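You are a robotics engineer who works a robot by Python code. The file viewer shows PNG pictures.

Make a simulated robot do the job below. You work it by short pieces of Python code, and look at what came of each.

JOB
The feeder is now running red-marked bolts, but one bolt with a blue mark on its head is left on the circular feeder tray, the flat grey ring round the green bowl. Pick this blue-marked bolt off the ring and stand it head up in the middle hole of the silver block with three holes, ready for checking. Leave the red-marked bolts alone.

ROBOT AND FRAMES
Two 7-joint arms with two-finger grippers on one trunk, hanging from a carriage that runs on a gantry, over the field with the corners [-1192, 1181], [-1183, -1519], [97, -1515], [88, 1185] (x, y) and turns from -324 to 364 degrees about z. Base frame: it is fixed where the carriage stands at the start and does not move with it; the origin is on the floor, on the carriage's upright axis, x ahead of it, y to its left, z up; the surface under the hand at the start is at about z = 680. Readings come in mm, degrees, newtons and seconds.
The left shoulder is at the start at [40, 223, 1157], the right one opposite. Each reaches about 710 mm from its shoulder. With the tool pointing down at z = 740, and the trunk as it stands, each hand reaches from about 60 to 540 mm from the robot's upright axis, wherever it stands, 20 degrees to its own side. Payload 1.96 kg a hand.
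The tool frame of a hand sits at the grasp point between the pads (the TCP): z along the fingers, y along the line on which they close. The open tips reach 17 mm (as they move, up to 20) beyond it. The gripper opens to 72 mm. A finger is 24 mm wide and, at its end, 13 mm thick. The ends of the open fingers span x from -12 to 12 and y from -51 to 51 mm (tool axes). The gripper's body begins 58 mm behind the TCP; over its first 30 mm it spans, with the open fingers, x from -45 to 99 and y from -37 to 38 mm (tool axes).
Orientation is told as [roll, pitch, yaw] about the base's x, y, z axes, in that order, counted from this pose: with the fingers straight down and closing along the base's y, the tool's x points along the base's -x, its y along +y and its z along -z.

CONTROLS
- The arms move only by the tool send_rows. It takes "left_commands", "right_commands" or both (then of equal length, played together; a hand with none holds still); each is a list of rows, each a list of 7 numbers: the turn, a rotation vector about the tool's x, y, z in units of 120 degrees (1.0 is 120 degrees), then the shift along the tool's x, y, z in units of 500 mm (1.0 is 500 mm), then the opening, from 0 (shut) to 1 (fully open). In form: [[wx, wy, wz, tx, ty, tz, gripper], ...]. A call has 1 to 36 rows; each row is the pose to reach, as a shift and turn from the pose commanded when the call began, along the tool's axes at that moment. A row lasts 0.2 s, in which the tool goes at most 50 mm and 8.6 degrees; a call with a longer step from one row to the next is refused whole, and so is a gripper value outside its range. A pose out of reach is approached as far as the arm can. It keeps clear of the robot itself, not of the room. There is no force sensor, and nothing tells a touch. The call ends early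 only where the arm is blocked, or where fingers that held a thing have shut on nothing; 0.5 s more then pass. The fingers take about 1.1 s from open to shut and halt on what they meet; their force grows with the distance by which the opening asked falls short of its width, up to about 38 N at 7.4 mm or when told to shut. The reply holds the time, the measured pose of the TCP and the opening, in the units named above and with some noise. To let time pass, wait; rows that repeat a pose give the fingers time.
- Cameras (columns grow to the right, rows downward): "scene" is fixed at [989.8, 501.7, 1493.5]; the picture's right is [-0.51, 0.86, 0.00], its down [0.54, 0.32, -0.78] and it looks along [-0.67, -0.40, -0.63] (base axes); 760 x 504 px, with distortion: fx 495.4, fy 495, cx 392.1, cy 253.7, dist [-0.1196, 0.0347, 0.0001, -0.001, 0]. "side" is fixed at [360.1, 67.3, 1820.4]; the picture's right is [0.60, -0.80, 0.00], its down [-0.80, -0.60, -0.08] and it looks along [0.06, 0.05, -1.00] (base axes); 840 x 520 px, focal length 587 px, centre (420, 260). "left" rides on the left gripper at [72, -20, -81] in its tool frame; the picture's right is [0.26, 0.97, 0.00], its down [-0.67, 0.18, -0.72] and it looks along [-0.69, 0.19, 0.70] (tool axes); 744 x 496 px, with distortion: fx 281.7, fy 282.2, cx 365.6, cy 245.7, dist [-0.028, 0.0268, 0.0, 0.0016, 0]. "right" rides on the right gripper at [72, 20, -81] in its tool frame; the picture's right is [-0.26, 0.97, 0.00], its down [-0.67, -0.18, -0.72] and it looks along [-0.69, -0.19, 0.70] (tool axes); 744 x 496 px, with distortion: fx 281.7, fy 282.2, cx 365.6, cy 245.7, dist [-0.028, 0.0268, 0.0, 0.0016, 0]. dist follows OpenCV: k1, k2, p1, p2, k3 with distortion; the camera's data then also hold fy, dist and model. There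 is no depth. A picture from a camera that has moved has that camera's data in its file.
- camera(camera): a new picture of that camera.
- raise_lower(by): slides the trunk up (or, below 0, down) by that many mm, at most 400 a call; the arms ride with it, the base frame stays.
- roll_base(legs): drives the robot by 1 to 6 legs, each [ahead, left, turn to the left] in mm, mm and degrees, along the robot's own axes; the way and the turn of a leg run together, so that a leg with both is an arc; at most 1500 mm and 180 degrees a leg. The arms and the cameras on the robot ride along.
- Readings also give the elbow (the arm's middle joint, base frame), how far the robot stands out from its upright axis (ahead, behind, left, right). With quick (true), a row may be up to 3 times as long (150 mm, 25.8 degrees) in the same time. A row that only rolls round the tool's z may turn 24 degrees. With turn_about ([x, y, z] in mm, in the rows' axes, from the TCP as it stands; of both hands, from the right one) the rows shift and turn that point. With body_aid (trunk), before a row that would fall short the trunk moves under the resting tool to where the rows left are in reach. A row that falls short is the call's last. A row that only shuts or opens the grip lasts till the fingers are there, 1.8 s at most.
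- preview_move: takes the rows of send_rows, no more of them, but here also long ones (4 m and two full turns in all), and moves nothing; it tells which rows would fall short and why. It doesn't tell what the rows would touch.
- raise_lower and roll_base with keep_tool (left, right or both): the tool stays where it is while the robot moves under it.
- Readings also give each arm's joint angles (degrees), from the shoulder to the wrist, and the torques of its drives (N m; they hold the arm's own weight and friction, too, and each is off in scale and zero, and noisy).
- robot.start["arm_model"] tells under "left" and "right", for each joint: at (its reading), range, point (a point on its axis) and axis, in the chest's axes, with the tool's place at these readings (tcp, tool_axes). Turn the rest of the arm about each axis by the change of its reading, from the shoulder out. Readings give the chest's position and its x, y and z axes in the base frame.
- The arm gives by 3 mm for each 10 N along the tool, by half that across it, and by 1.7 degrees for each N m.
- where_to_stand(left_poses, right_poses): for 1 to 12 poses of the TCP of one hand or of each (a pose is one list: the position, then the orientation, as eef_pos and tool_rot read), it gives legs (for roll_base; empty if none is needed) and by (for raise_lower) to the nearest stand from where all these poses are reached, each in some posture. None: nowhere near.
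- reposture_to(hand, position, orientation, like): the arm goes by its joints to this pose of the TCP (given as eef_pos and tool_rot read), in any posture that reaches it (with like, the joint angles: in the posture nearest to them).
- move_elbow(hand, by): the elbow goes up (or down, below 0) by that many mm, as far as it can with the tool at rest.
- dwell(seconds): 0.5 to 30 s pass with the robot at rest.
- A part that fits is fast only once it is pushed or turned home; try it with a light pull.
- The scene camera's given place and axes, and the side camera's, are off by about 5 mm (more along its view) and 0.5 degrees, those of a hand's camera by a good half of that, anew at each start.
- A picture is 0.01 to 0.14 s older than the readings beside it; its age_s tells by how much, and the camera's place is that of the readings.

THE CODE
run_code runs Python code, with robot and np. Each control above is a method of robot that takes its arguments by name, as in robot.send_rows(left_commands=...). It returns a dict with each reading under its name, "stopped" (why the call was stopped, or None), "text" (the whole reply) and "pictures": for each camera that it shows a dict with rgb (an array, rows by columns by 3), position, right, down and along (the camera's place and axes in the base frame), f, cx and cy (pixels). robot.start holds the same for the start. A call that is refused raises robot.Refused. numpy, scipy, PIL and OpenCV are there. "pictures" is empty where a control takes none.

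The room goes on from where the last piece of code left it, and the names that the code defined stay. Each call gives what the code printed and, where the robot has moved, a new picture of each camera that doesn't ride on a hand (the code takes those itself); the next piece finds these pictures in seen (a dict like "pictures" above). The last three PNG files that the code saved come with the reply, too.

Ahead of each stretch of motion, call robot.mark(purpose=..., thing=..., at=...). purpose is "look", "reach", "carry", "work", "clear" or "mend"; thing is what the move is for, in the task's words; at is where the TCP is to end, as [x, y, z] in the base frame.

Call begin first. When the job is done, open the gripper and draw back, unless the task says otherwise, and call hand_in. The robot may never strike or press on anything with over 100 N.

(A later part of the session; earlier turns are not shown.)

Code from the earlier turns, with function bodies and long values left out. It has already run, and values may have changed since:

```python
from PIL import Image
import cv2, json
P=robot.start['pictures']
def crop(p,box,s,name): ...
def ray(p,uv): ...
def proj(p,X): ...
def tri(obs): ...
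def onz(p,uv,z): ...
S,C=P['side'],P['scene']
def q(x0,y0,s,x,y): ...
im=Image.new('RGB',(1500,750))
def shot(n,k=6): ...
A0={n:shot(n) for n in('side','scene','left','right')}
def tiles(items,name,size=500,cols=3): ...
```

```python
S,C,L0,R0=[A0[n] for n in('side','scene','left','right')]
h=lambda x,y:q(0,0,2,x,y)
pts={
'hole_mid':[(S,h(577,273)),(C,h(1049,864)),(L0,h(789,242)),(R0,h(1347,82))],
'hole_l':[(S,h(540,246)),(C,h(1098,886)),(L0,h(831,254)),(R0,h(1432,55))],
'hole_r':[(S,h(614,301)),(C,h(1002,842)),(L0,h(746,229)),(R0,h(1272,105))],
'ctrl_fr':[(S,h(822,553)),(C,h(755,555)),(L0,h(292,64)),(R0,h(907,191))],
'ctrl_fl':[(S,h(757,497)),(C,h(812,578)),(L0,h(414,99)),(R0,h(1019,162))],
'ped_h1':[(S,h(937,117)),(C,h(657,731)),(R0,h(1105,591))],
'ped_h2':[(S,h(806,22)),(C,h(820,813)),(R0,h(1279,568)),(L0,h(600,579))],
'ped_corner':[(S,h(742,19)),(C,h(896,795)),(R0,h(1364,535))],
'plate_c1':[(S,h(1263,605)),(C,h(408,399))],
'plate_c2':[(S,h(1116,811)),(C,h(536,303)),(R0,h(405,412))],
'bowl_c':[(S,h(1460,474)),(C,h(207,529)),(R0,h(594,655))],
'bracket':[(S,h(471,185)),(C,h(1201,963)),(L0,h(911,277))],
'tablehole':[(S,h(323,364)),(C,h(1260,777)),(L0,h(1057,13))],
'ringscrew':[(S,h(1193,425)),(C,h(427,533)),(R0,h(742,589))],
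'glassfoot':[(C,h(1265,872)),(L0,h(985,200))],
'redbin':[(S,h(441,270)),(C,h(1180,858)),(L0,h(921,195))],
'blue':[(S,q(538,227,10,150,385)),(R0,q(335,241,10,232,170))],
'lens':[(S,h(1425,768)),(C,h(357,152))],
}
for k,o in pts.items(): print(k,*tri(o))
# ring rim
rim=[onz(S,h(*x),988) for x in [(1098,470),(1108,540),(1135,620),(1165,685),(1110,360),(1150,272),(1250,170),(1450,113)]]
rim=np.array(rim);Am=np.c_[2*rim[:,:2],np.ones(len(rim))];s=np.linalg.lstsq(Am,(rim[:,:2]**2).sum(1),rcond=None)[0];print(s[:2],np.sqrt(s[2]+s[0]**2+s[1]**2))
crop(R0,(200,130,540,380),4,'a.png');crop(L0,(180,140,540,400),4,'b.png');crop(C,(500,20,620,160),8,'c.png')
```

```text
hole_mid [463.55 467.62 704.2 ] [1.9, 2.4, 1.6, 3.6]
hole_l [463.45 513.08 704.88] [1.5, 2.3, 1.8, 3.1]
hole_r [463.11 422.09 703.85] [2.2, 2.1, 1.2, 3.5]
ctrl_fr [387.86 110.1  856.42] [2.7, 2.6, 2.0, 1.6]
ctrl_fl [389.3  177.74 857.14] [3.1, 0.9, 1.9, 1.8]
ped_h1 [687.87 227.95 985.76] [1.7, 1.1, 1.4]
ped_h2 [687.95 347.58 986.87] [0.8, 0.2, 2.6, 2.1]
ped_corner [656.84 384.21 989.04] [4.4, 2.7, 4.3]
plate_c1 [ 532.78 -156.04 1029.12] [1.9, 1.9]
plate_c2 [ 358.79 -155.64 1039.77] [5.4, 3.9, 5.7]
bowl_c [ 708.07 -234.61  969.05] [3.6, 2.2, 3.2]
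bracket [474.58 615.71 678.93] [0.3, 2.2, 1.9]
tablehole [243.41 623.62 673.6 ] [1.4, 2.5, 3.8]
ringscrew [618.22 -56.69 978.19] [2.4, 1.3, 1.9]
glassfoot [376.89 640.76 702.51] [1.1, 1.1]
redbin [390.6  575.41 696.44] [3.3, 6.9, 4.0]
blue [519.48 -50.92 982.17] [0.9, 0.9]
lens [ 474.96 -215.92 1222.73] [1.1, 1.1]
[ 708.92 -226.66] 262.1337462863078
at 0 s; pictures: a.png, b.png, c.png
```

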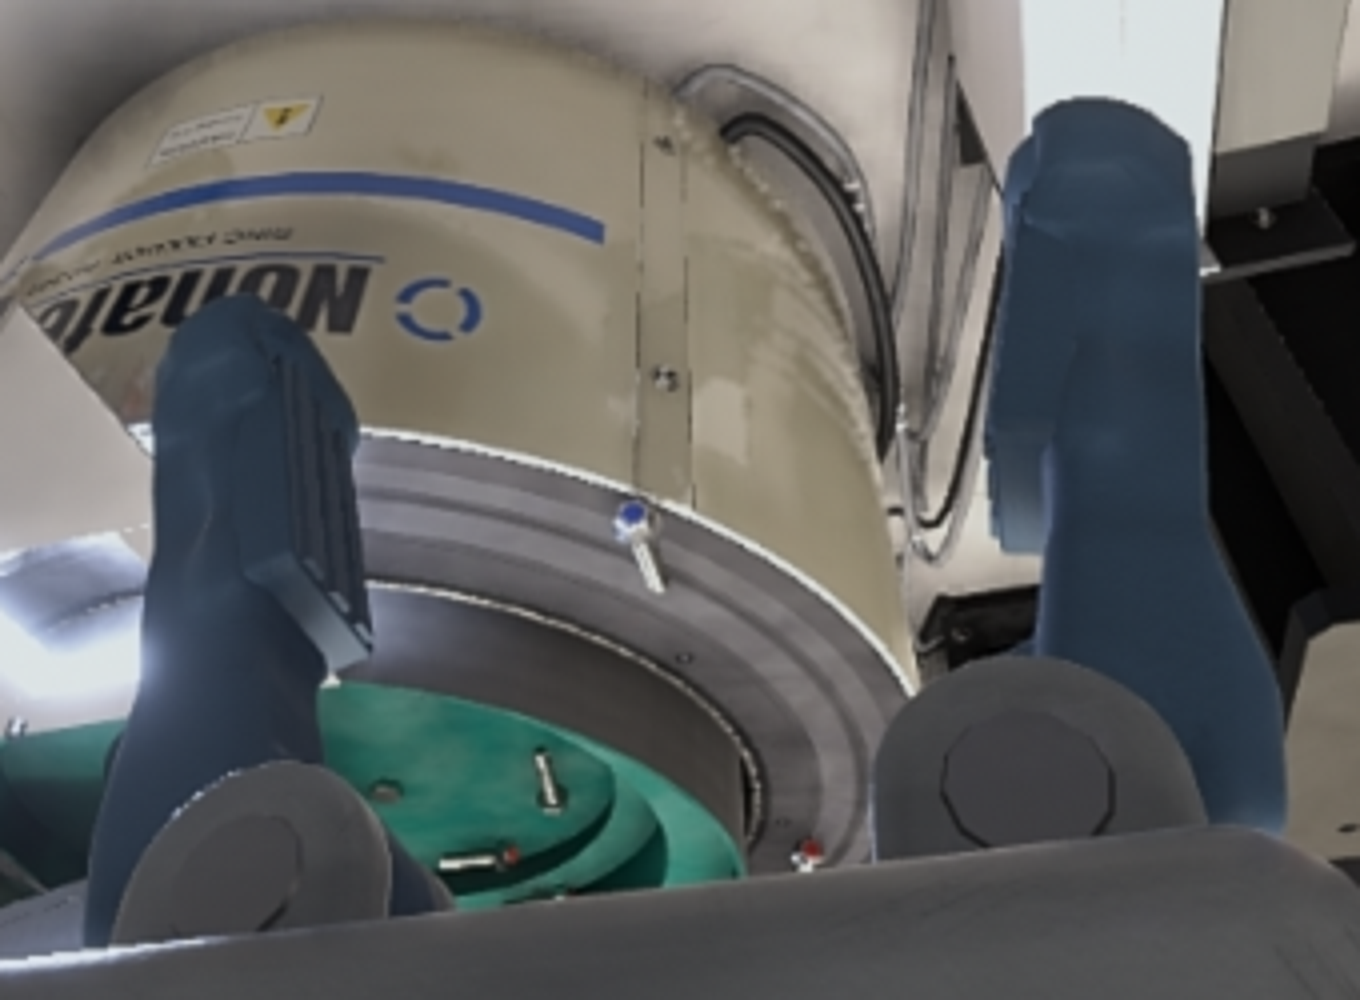

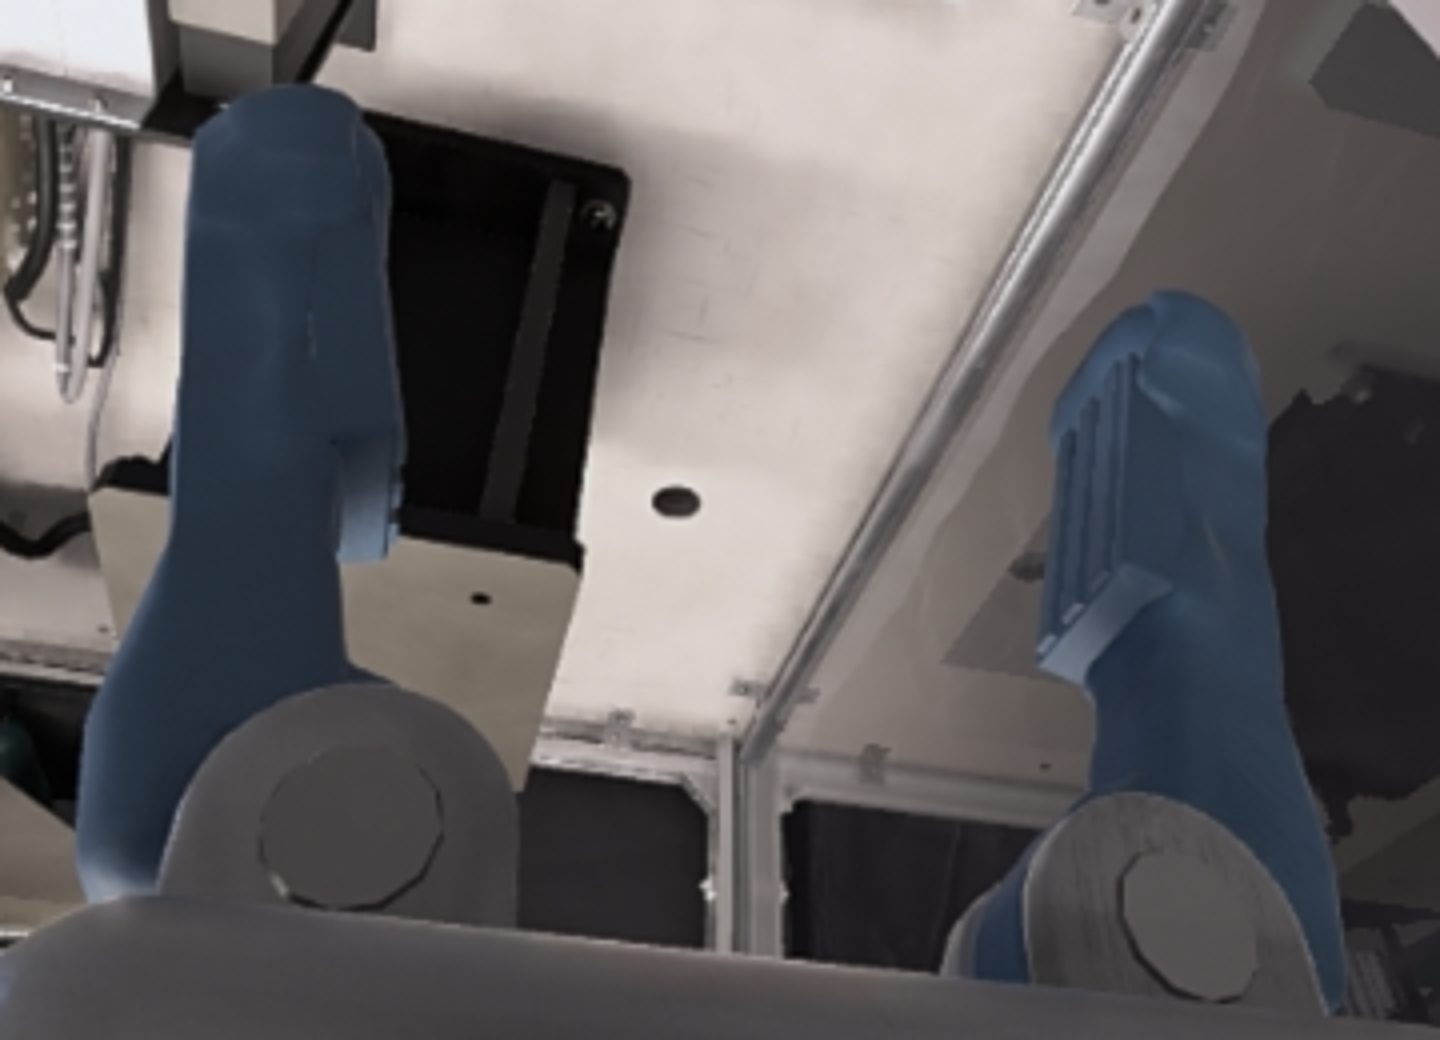

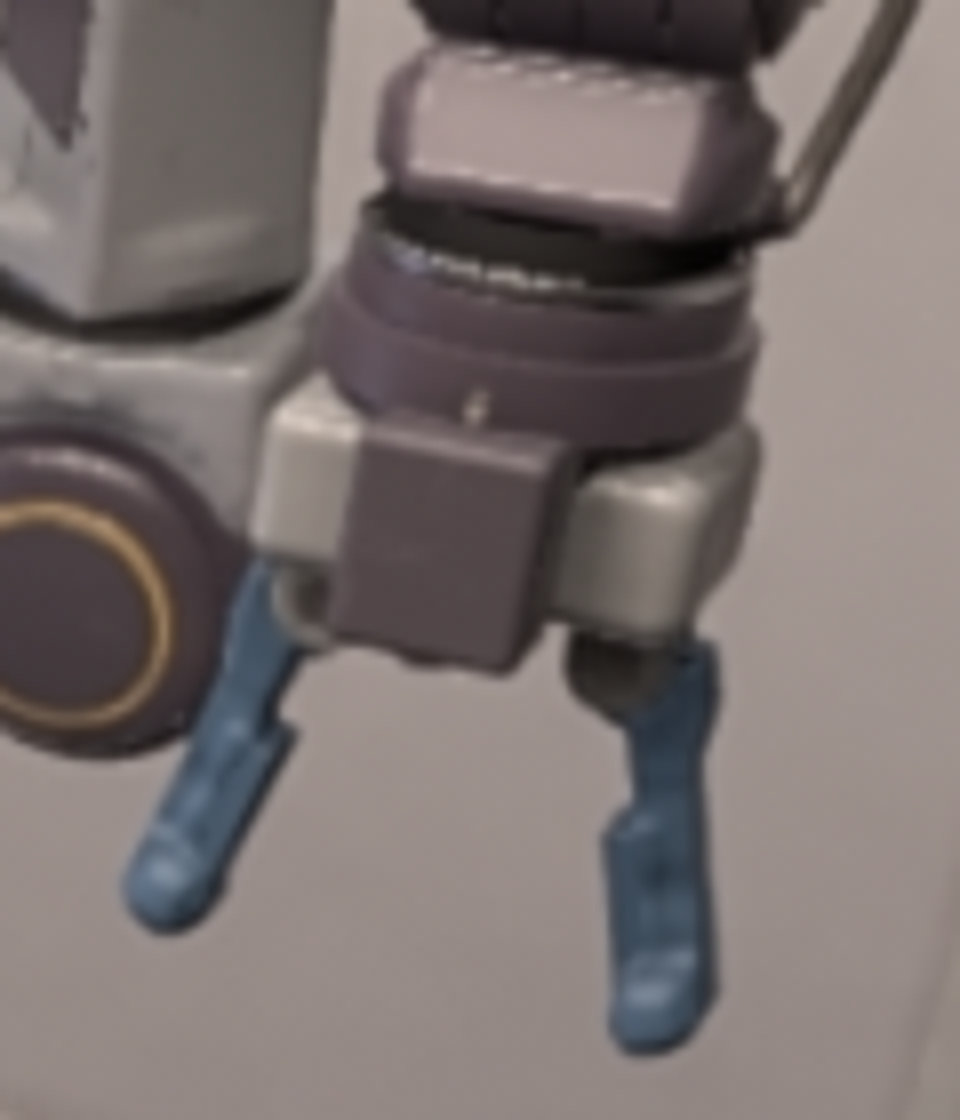

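```python
from scipy.spatial.transform import Rotation as Rot, Slerp
from scipy.optimize import least_squares
T0=np.diag([-1.,1,-1])
def Rof(rpy): return Rot.from_euler('xyz',rpy,degrees=True).as_matrix()@T0
def rpyof(R): return Rot.from_matrix(R@T0).as_euler('xyz',degrees=True)
def intool(p,pos,R):
    t=dict(p);t['position']=R.T@(p['position']-pos)
    for k in('right','down','along'): t[k]=R.T@p[k]
    return t
st=robot.start
Lt=intool(L0,np.array(st['left_eef_pos']),Rof(st['left_tool_rot']));Rt=intool(R0,np.array(st['right_eef_pos']),Rof(st['right_tool_rot']))
for t in(Lt,Rt): print([t[k] for k in('position','right','down','along')])
Lt['position']=np.array([72,-20,-81.]);Rt['position']=np.array([72,20,-81.])
r=lambda x,y:(Rt,q(200,130,4,x,y)); l=lambda x,y:(Lt,q(180,140,4,x,y))
for k,o in {'pad prox near -':[r(290,555),l(388,425)],'pad prox far -':[r(372,660),l(388,555)],'pivot -':[(Rt,h(528,705)),l(350,828)],'pivot +':[r(1027,783),(Lt,h(953,742))],
 'pad prox near +':[r(1000,430),l(1125,562)],'pad prox far +':[r(1000,548),l(1038,667)],'tip -':[r(235,295),l(300,86)],'tip +':[r(1100,98),l(1165,291)]}.items(): print(k,*tri(o))
AM=st['arm_model']
def fk(side,qq,full=False):
    m=AM[side];R=np.eye(3);t=np.zeros(3);pts=[]
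    for i in range(7):
        a=np.array(m['axis'][i]);a=a/np.linalg.norm(a);p=np.array(m['point'][i])
        pts.append(R@p+t)
        Ri=Rot.from_rotvec(a*np.radians(qq[i]-m['at'][i])).as_matrix()
        t=t+R@(p-Ri@p);R=R@Ri
    P_=R@np.array(m['tcp'])+t;RR=R@np.array(m['tool_axes']).T
    return (P_,RR,np.array(pts)) if full else (P_,RR)
def ik(side,pos,R,q0,base=(0,0,0,1156.2),w=0.02):
    Rb=Rot.from_euler('z',base[2],degrees=True).as_matrix();o=np.array([base[0],base[1],base[3]])
    pc=Rb.T@(np.array(pos)-o);Rc=Rb.T@R
    rg=np.array(AM[side]['range'])
    def f(x):
        p,RR=fk(side,x);return np.r_[p-pc,200*Rot.from_matrix(RR@Rc.T).as_rotvec(),w*(x-q0)]
    s=least_squares(f,np.clip(q0,rg[:,0]+1,rg[:,1]-1),bounds=(rg[:,0],rg[:,1]),max_nfev=60)
    return s.x,np.linalg.norm(s.fun[:6]),fk(side,s.x,True)[2]@Rb.T+o
print(Rof([0,-50,0]))
for side in('left','right'):
  for a in (35,45,55,65):
    x,e,pp=ik(side,[515,-50,993],Rof([0,-a,-4]),np.array(AM[side]['at']))
    print(side,a,x.round(0),round(e,1),pp[3].round(0),pp[5].round(0))
```

```text
[array([ 72.36, -20.33, -78.8 ]), array([ 0.26,  0.96, -0.  ]), array([-0.67,  0.18, -0.72]), array([-0.69,  0.19,  0.7 ])]
[array([ 71.4 ,  20.84, -82.36]), array([-0.26,  0.97,  0.  ]), array([-0.67, -0.18, -0.72]), array([-0.69, -0.19,  0.7 ])]
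pad prox near - [  8.79 -29.55 -21.85] [1.6, 1.6]
pad prox far - [ -5.39 -28.65 -23.15] [1.6, 1.6]
pivot - [  8.25 -25.12 -51.43] [2.0, 2.0]
pivot + [ 13.37  24.1  -53.47] [2.3, 2.3]
pad prox near + [ 11.94  28.26 -25.31] [1.5, 1.5]
pad prox far + [ -1.76  27.44 -25.83] [2.3, 2.3]
tip - [  8.75 -47.07  19.81] [1.6, 1.6]
tip + [ 9.5  46.14 17.58] [1.6, 1.6]
[[-0.64  0.    0.77]
 [ 0.    1.    0.  ]
 [-0.77  0.   -0.64]]
left 35 [124. -23.  39.  69.  38. -15.   7.] 0.1 [ 245.  105. 1270.] [ 416.  -43. 1135.]
left 45 [125. -23.  40.  77.  40.  -0.  11.] 0.1 [ 243.  104. 1273.] [ 393.  -41. 1115.]
left 55 [123. -23.  42.  81.  46.  15.  14.] 0.1 [ 246.  104. 1266.] [ 374.  -40. 1092.]
left 65 [118. -23.  44.  82.  53.  31.  16.] 0.1 [ 254.  103. 1249.] [ 359.  -39. 1066.]
right 35 [129.  -8.  37.  87.  39.  -7.  10.] 0.0 [ 253. -168. 1299.] [ 416.  -43. 1135.]
right 45 [130. -11.  36.  93.  40.   7.  16.] 0.0 [ 248. -158. 1301.] [ 393.  -41. 1115.]
right 55 [130. -15.  34.  97.  43.  19.  24.] 0.0 [ 245. -139. 1296.] [ 374.  -40. 1092.]
right 65 [128. -21.  31.  99.  48.  30.  34.] 0.0 [ 242. -114. 1283.] [ 359.  -39. 1066.]
at 0 s; pictures: none, as the robot has not moved
```

```python
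def enh(p,box,s,g=0.6,gain=1.5):
    a=p['rgb'][box[1]:box[3],box[0]:box[2]].astype(float)/255
    a=np.clip(a*gain,0,1)**g
    return Image.fromarray((a*255).astype(np.uint8)).resize(((box[2]-box[0])*s,(box[3]-box[1])*s),Image.BICUBIC)
im=Image.new('RGB',(1680,1320))
im.paste(enh(R0,(230,195,300,305),12,0.8,2.3),(0,0));im.paste(enh(L0,(432,205,502,315),12,1.2,1.7),(840,0));im.save('a.png')
im=Image.new('RGB',(1400,1300))
im.paste(enh(R0,(440,145,510,275),10,0.8,2.3),(0,0));im.paste(enh(L0,(220,155,290,285),10,1,1.9),(700,0));im.save('b.png')
im=Image.new('RGB',(1500,750))
im.paste(enh(S,(175,150,225,200),15,1,1.3),(0,0));im.paste(enh(S,(380,320,430,370),15,1,1.3),(750,0));im.save('c.png')
```

```text
at 0 s; pictures: a.png, b.png, c.png
```

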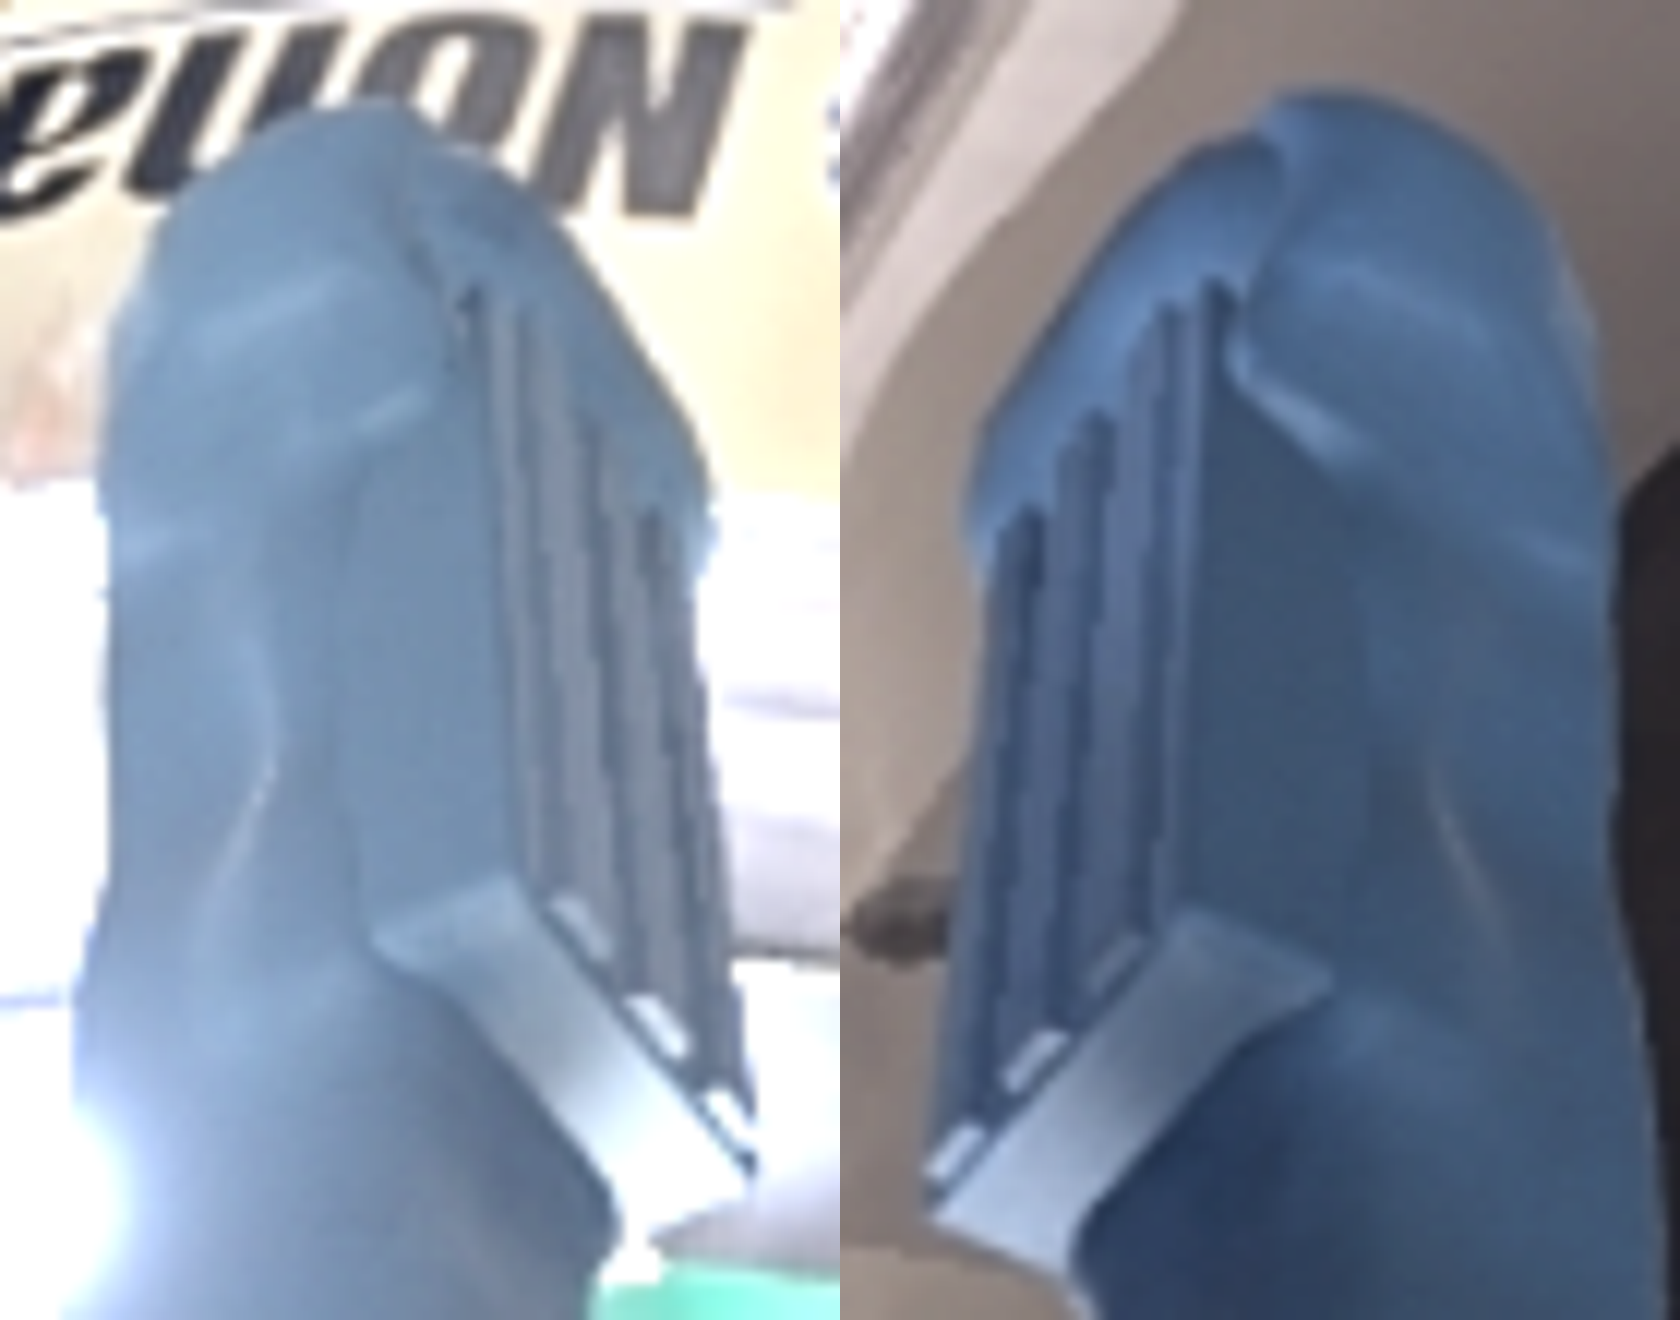

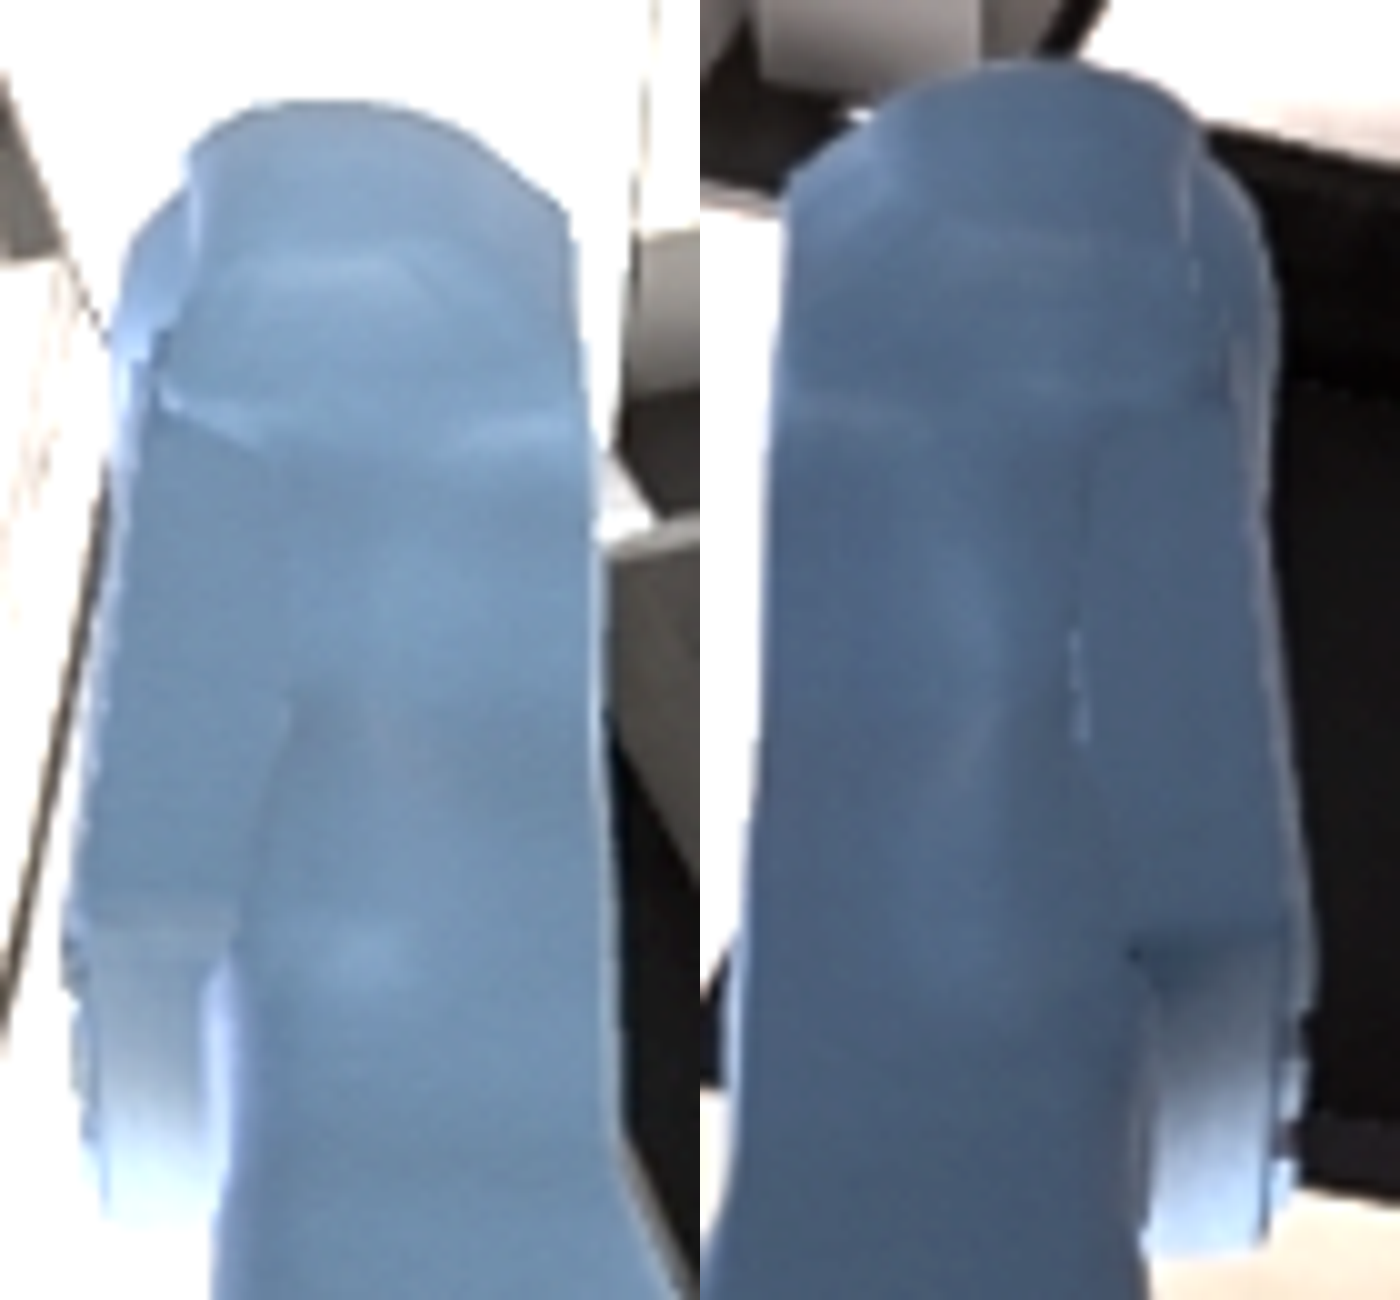

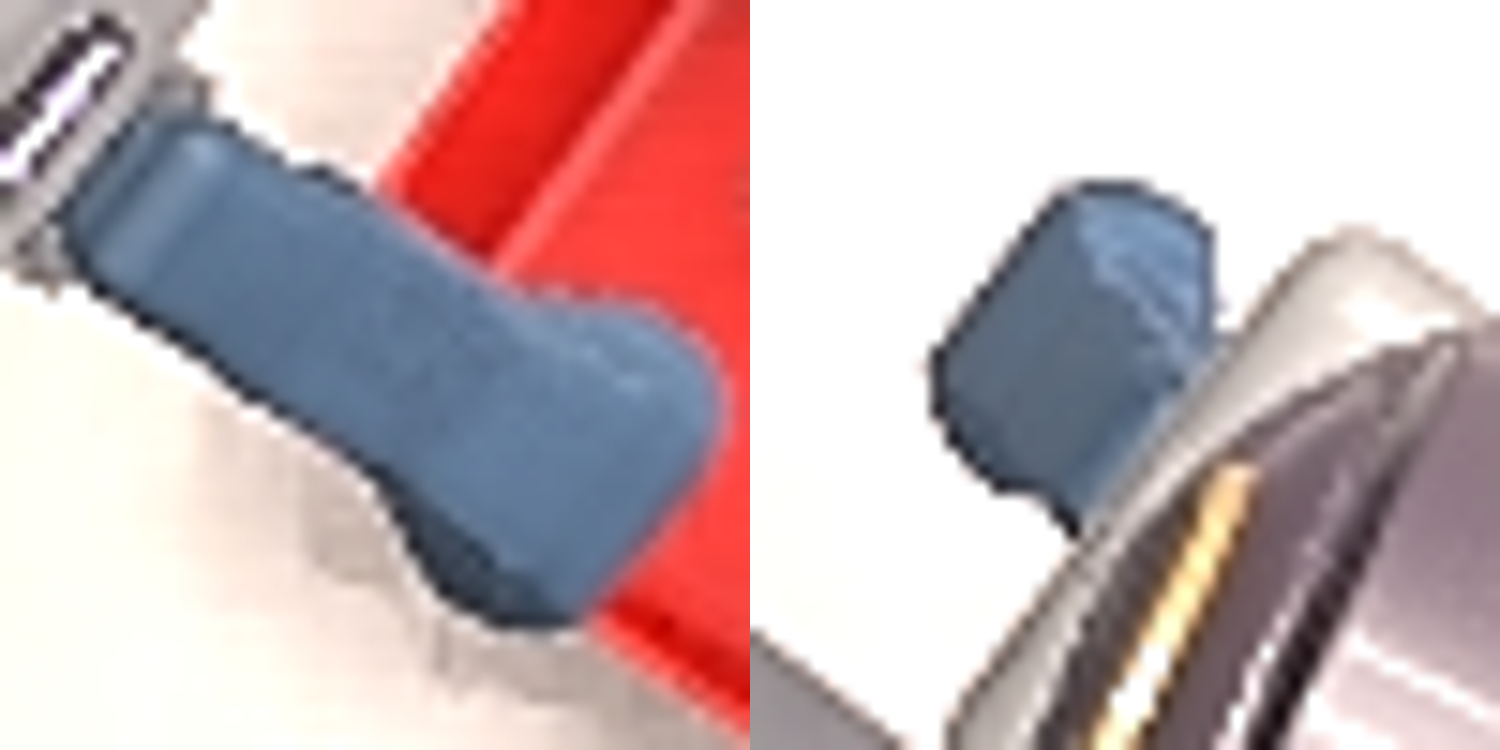

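```python
cmd={'p':np.array([310.7,14.7,1162.3]),'R':Rof([0,0,0]),'g':1.0}
def ease(t): return 0.5-0.5*np.cos(np.pi*t)
def line(p1,R1,g1,n,via=None):
    p0,R0_,g0=cmd['p'],cmd['R'],cmd['g'];rv=Rot.from_matrix(R0_.T@R1).as_rotvec();out=[]
    p1=np.array(p1,float)
    for i in range(1,n+1):
        s=ease(i/n)
        p=p0+(p1-p0)*s if via is None else (1-s)**2*p0+2*s*(1-s)*np.array(via)+s*s*p1
        out.append((p,R0_@Rot.from_rotvec(rv*s).as_matrix(),g0+(g1-g0)*s))
    return out
def rows(path):
    return [[*map(float,Rot.from_matrix(cmd['R'].T@R).as_rotvec(degrees=True)/120),*map(float,cmd['R'].T@(p-cmd['p'])/500),float(g)] for p,R,g in path]
log=[]
def show(r):
    for k in('stopped','clock','right_eef_pos','right_tool_rot','right_finger_gap','right_joint angles','right_joint torques','right_elbow','robot x, y, heading','chest position'): print(k,r.get(k))
def go(path,**kw):
    r=robot.send_rows(right_commands=rows(path),**kw)
    cmd['p'],cmd['R'],cmd['g']=path[-1];log.append((dict(cmd),r));show(r);print('cmd',cmd['p'],rpyof(cmd['R']));return r
path=line([470,-46,1058],Rof([0,-55,-4]),0.45,12,via=[400,-30,1125])
print(robot.preview_move(right_commands=rows(path))['text'])
for base in [(40,300,30,1156),(60,380,30,1156),(40,400,25,1060),(0,450,20,1060),(60,300,40,1060),(60,250,45,1060)]:
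  for yaw in (-30,0,30,60):
    x,e,pp=ik('right',[464,467,735],Rof([0,20,yaw]),np.array([100,5,20,70,20,-50,10.]),base)
    print(base,yaw,x.round(0),round(e,1),pp[3].round(0),pp[5].round(0))
```

```text
every row is in reach
(40, 300, 30, 1156) -30 [ 77.  -5.  32.  35.  23. -48.  43.] 0.0 [ 381.  282. 1074.] [515. 437. 898.]
(40, 300, 30, 1156) 0 [ 67. -13.   9.  12.   0. -69.  40.] 5.5 [ 348.  291. 1032.] [518. 462. 900.]
(40, 300, 30, 1156) 30 [ 67. -16.  -1.  12.   0. -73.  16.] 16.3 [ 340.  300. 1034.] [502. 482. 906.]
(40, 300, 30, 1156) 60 [ 67. -21. -11.  12.   0. -73.  -7.] 18.1 [ 330.  310. 1035.] [480. 501. 907.]
(60, 380, 30, 1156) -30 [ 87.  13.  34.  71.  21. -29.  41.] 0.0 [ 449.  298. 1121.] [515. 437. 898.]
(60, 380, 30, 1156) 0 [ 87.   2.  25.  61.  20. -42.  19.] 0.0 [ 430.  338. 1118.] [523. 467. 898.]
(60, 380, 30, 1156) 30 [ 87.  -8.  13.  56.  15. -50.  -0.] 0.0 [ 405.  372. 1114.] [515. 497. 898.]
(60, 380, 30, 1156) 60 [ 87. -17.   2.  56.  11. -50. -19.] 0.0 [ 380.  399. 1117.] [494. 518. 898.]
(40, 400, 25, 1060) -30 [103.  13.  35.  80.  26. -37.  41.] 0.0 [ 421.  282. 1097.] [515. 437. 898.]
(40, 400, 25, 1060) 0 [103.   2.  26.  71.  23. -49.  18.] 0.0 [ 405.  326. 1096.] [523. 467. 898.]
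(40, 400, 25, 1060) 30 [104.  -9.  15.  67.  17. -56.  -3.] 0.0 [ 382.  366. 1096.] [515. 497. 898.]
(40, 400, 25, 1060) 60 [106. -19.   6.  69.  10. -55. -23.] 0.0 [ 355.  396. 1100.] [494. 518. 898.]
(0, 450, 20, 1060) -30 [101.  11.  31.  67.  26. -46.  32.] 0.0 [ 369.  310. 1084.] [515. 437. 898.]
(0, 450, 20, 1060) 0 [100.  -0.  20.  59.  20. -58.  11.] 0.0 [ 356.  353. 1079.] [523. 467. 898.]
(0, 450, 20, 1060) 30 [100. -10.   8.  56.  12. -63.  -8.] 0.0 [ 339.  387. 1076.] [515. 497. 898.]
(0, 450, 20, 1060) 60 [102. -18.  -1.  60.   6. -60. -28.] 0.0 [ 320.  414. 1083.] [494. 518. 898.]
(60, 300, 40, 1060) -30 [103.  19.  37.  84.  26. -30.  52.] 0.0 [ 471.  261. 1097.] [515. 438. 898.]
(60, 300, 40, 1060) 0 [103.   9.  30.  74.  25. -45.  27.] 0.0 [ 449.  300. 1096.] [523. 467. 898.]
(60, 300, 40, 1060) 30 [104.  -2.  19.  68.  19. -54.   6.] 0.0 [ 420.  337. 1095.] [515. 497. 898.]
(60, 300, 40, 1060) 60 [105. -13.   9.  67.  13. -57. -14.] 0.0 [ 387.  364. 1097.] [494. 518. 898.]
(60, 250, 45, 1060) -30 [101.  19.  39.  77.  27. -32.  55.] 0.0 [ 471.  252. 1087.] [515. 438. 898.]
(60, 250, 45, 1060) 0 [100.   8.  30.  66.  26. -48.  30.] 0.0 [ 446.  288. 1084.] [523. 467. 898.]
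(60, 250, 45, 1060) 30 [100.  -3.  18.  59.  19. -59.   9.] 0.0 [ 415.  320. 1079.] [515. 497. 898.]
(60, 250, 45, 1060) 60 [100. -12.   7.  57.  11. -63. -10.] 0.0 [ 385.  342. 1077.] [494. 518. 898.]
at 0 s; pictures: scene, side
```

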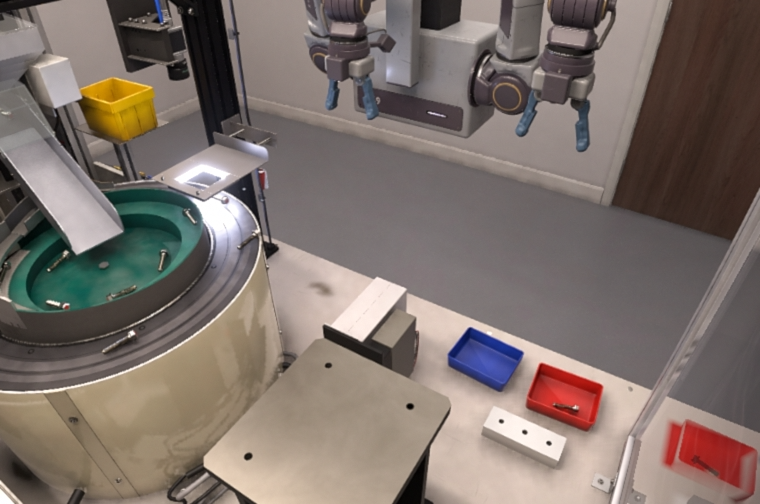

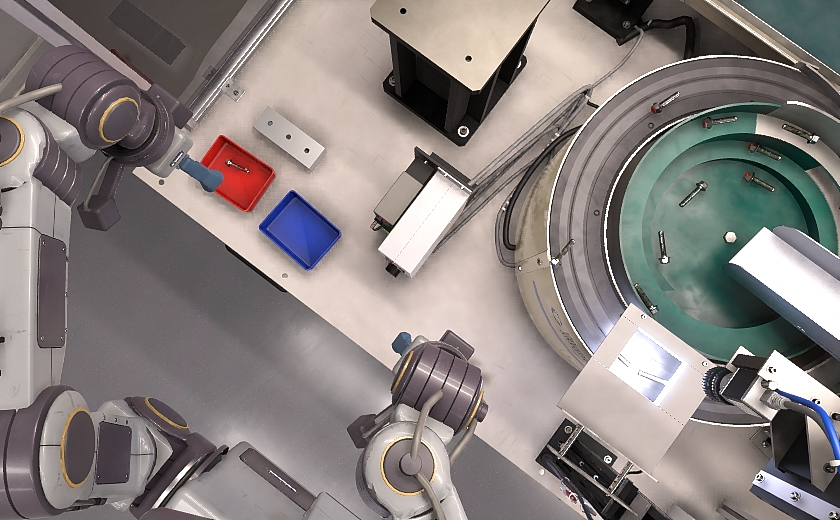

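```python
robot.mark(purpose="reach",thing="blue-marked bolt",at=[512,-49,993])
r1=go(path)
A1={n:shot(n,4) for n in('side','scene','right')}
crop(A1['right'],(0,0,744,496),2,'a.png')
t=intool(A1['right'],np.array(r1['right_eef_pos']),Rof(r1['right_tool_rot']));print([t[k] for k in('position','right','down','along')])
t=intool(A1['right'],cmd['p'],cmd['R']);print([t[k] for k in('position','right','down','along')])
```

```text
stopped None
clock 2.9
right_eef_pos [469.8, -45.2, 1058.4]
right_tool_rot [-0.3, -54.9, -3.5]
right_finger_gap 32.2
right_joint angles [144.2, -11.2, 43.6, 109.5, 48.5, 13.3, 27.7]
right_joint torques [6.66, 3.64, 0.68, -4.61, 0.77, 0.8, 0.03]
right_elbow [203.1, -154.1, 1348.6]
robot x, y, heading [-1.0, -1.3, 0.4]
chest position [-0.4, -0.0, 1156.2]
cmd [ 470.  -46. 1058.] [  0. -55.  -4.]
[array([ 70.94,  19.38, -81.04]), array([-0.26,  0.97,  0.  ]), array([-0.67, -0.18, -0.72]), array([-0.69, -0.19,  0.7 ])]
[array([ 70.71,  19.65, -81.64]), array([-0.26,  0.97, -0.  ]), array([-0.68, -0.18, -0.71]), array([-0.69, -0.18,  0.7 ])]
at 3 s; pictures: scene, side, a.png
```

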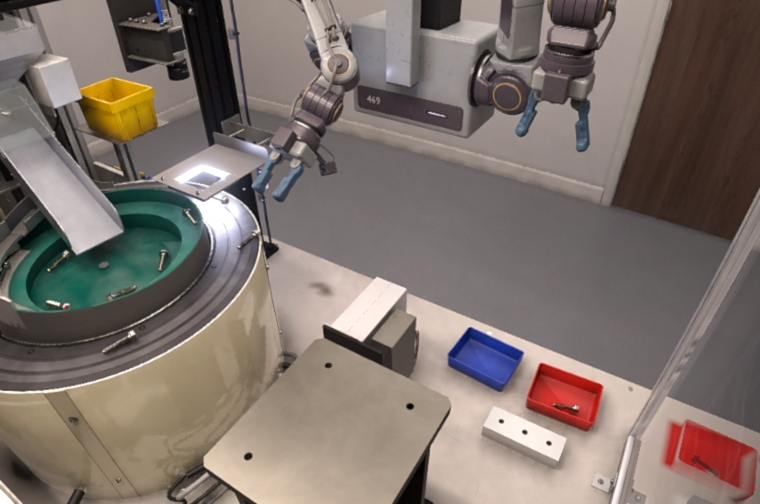

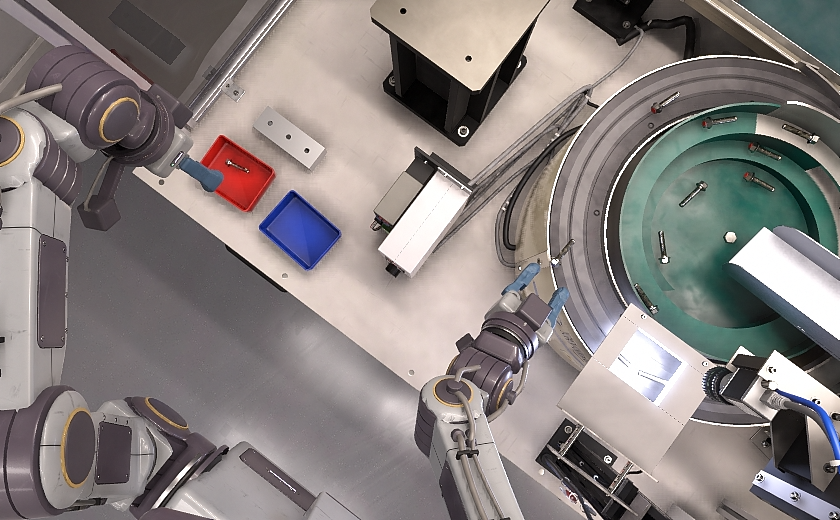

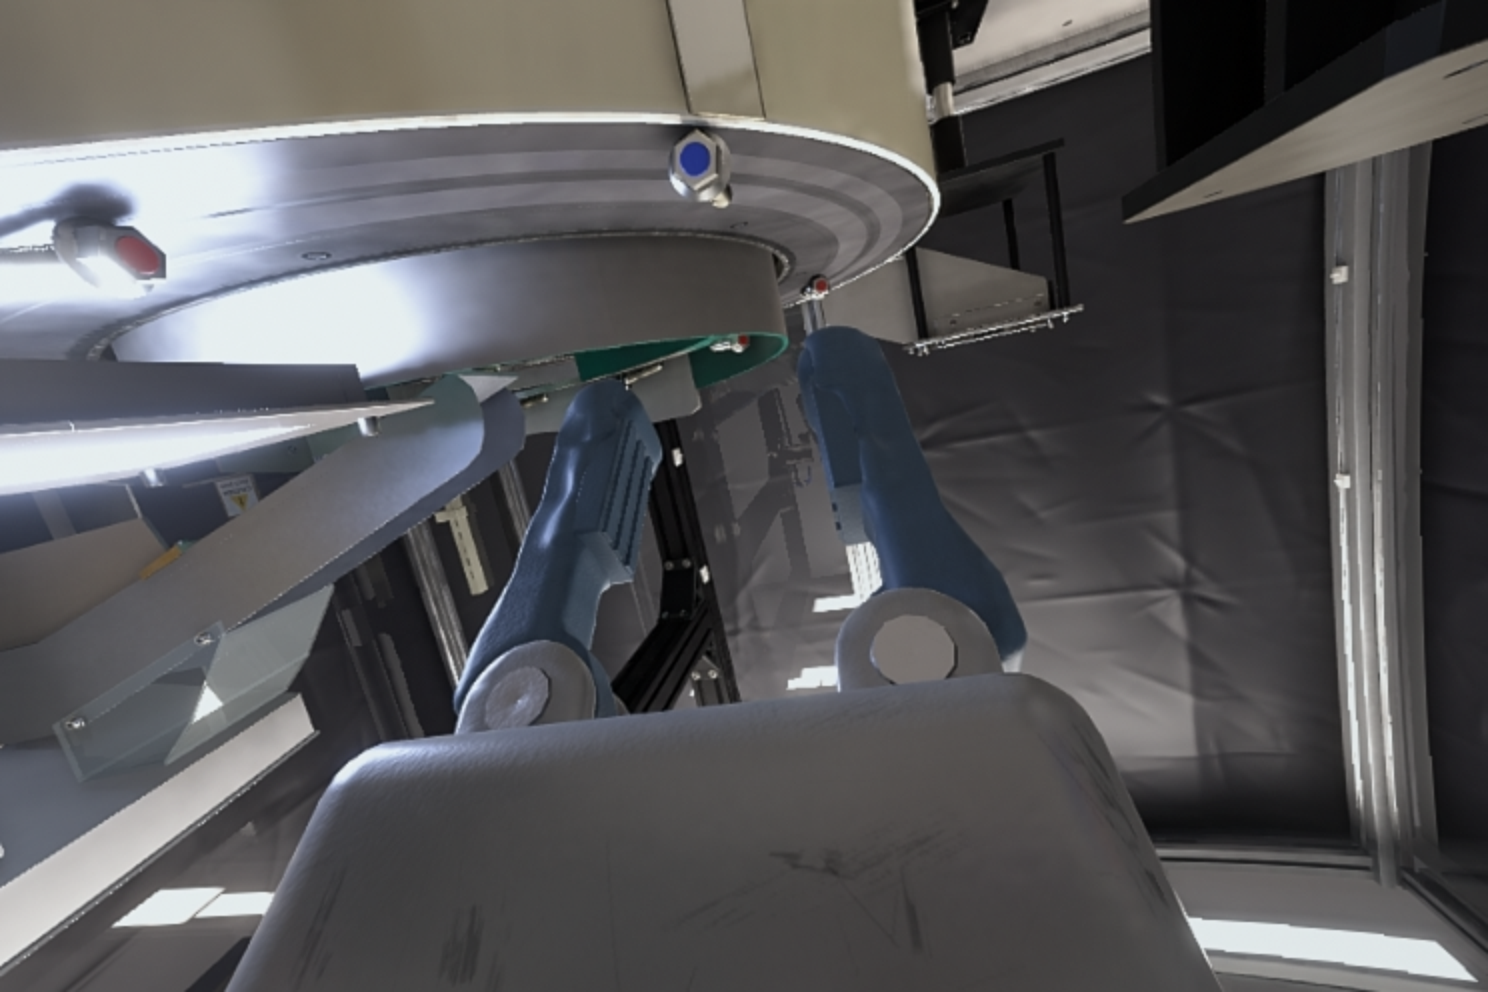

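```python
R1,S1,C1=A1['right'],A1['side'],A1['scene']
im=Image.new('RGB',(1600,800))
im.paste(enh(R1,(326,58,376,108),16,1,1.1),(0,0));im.paste(enh(R1,(10,85,90,165),10,1,1.0),(800,0));im.save('a.png')
enh(S1,(490,230,590,340),12,1,1.1).save('b.png')
enh(R1,(220,150,520,380),5,0.8,1.8).save('c.png')
```

```text
at 3 s; pictures: a.png, b.png, c.png
```

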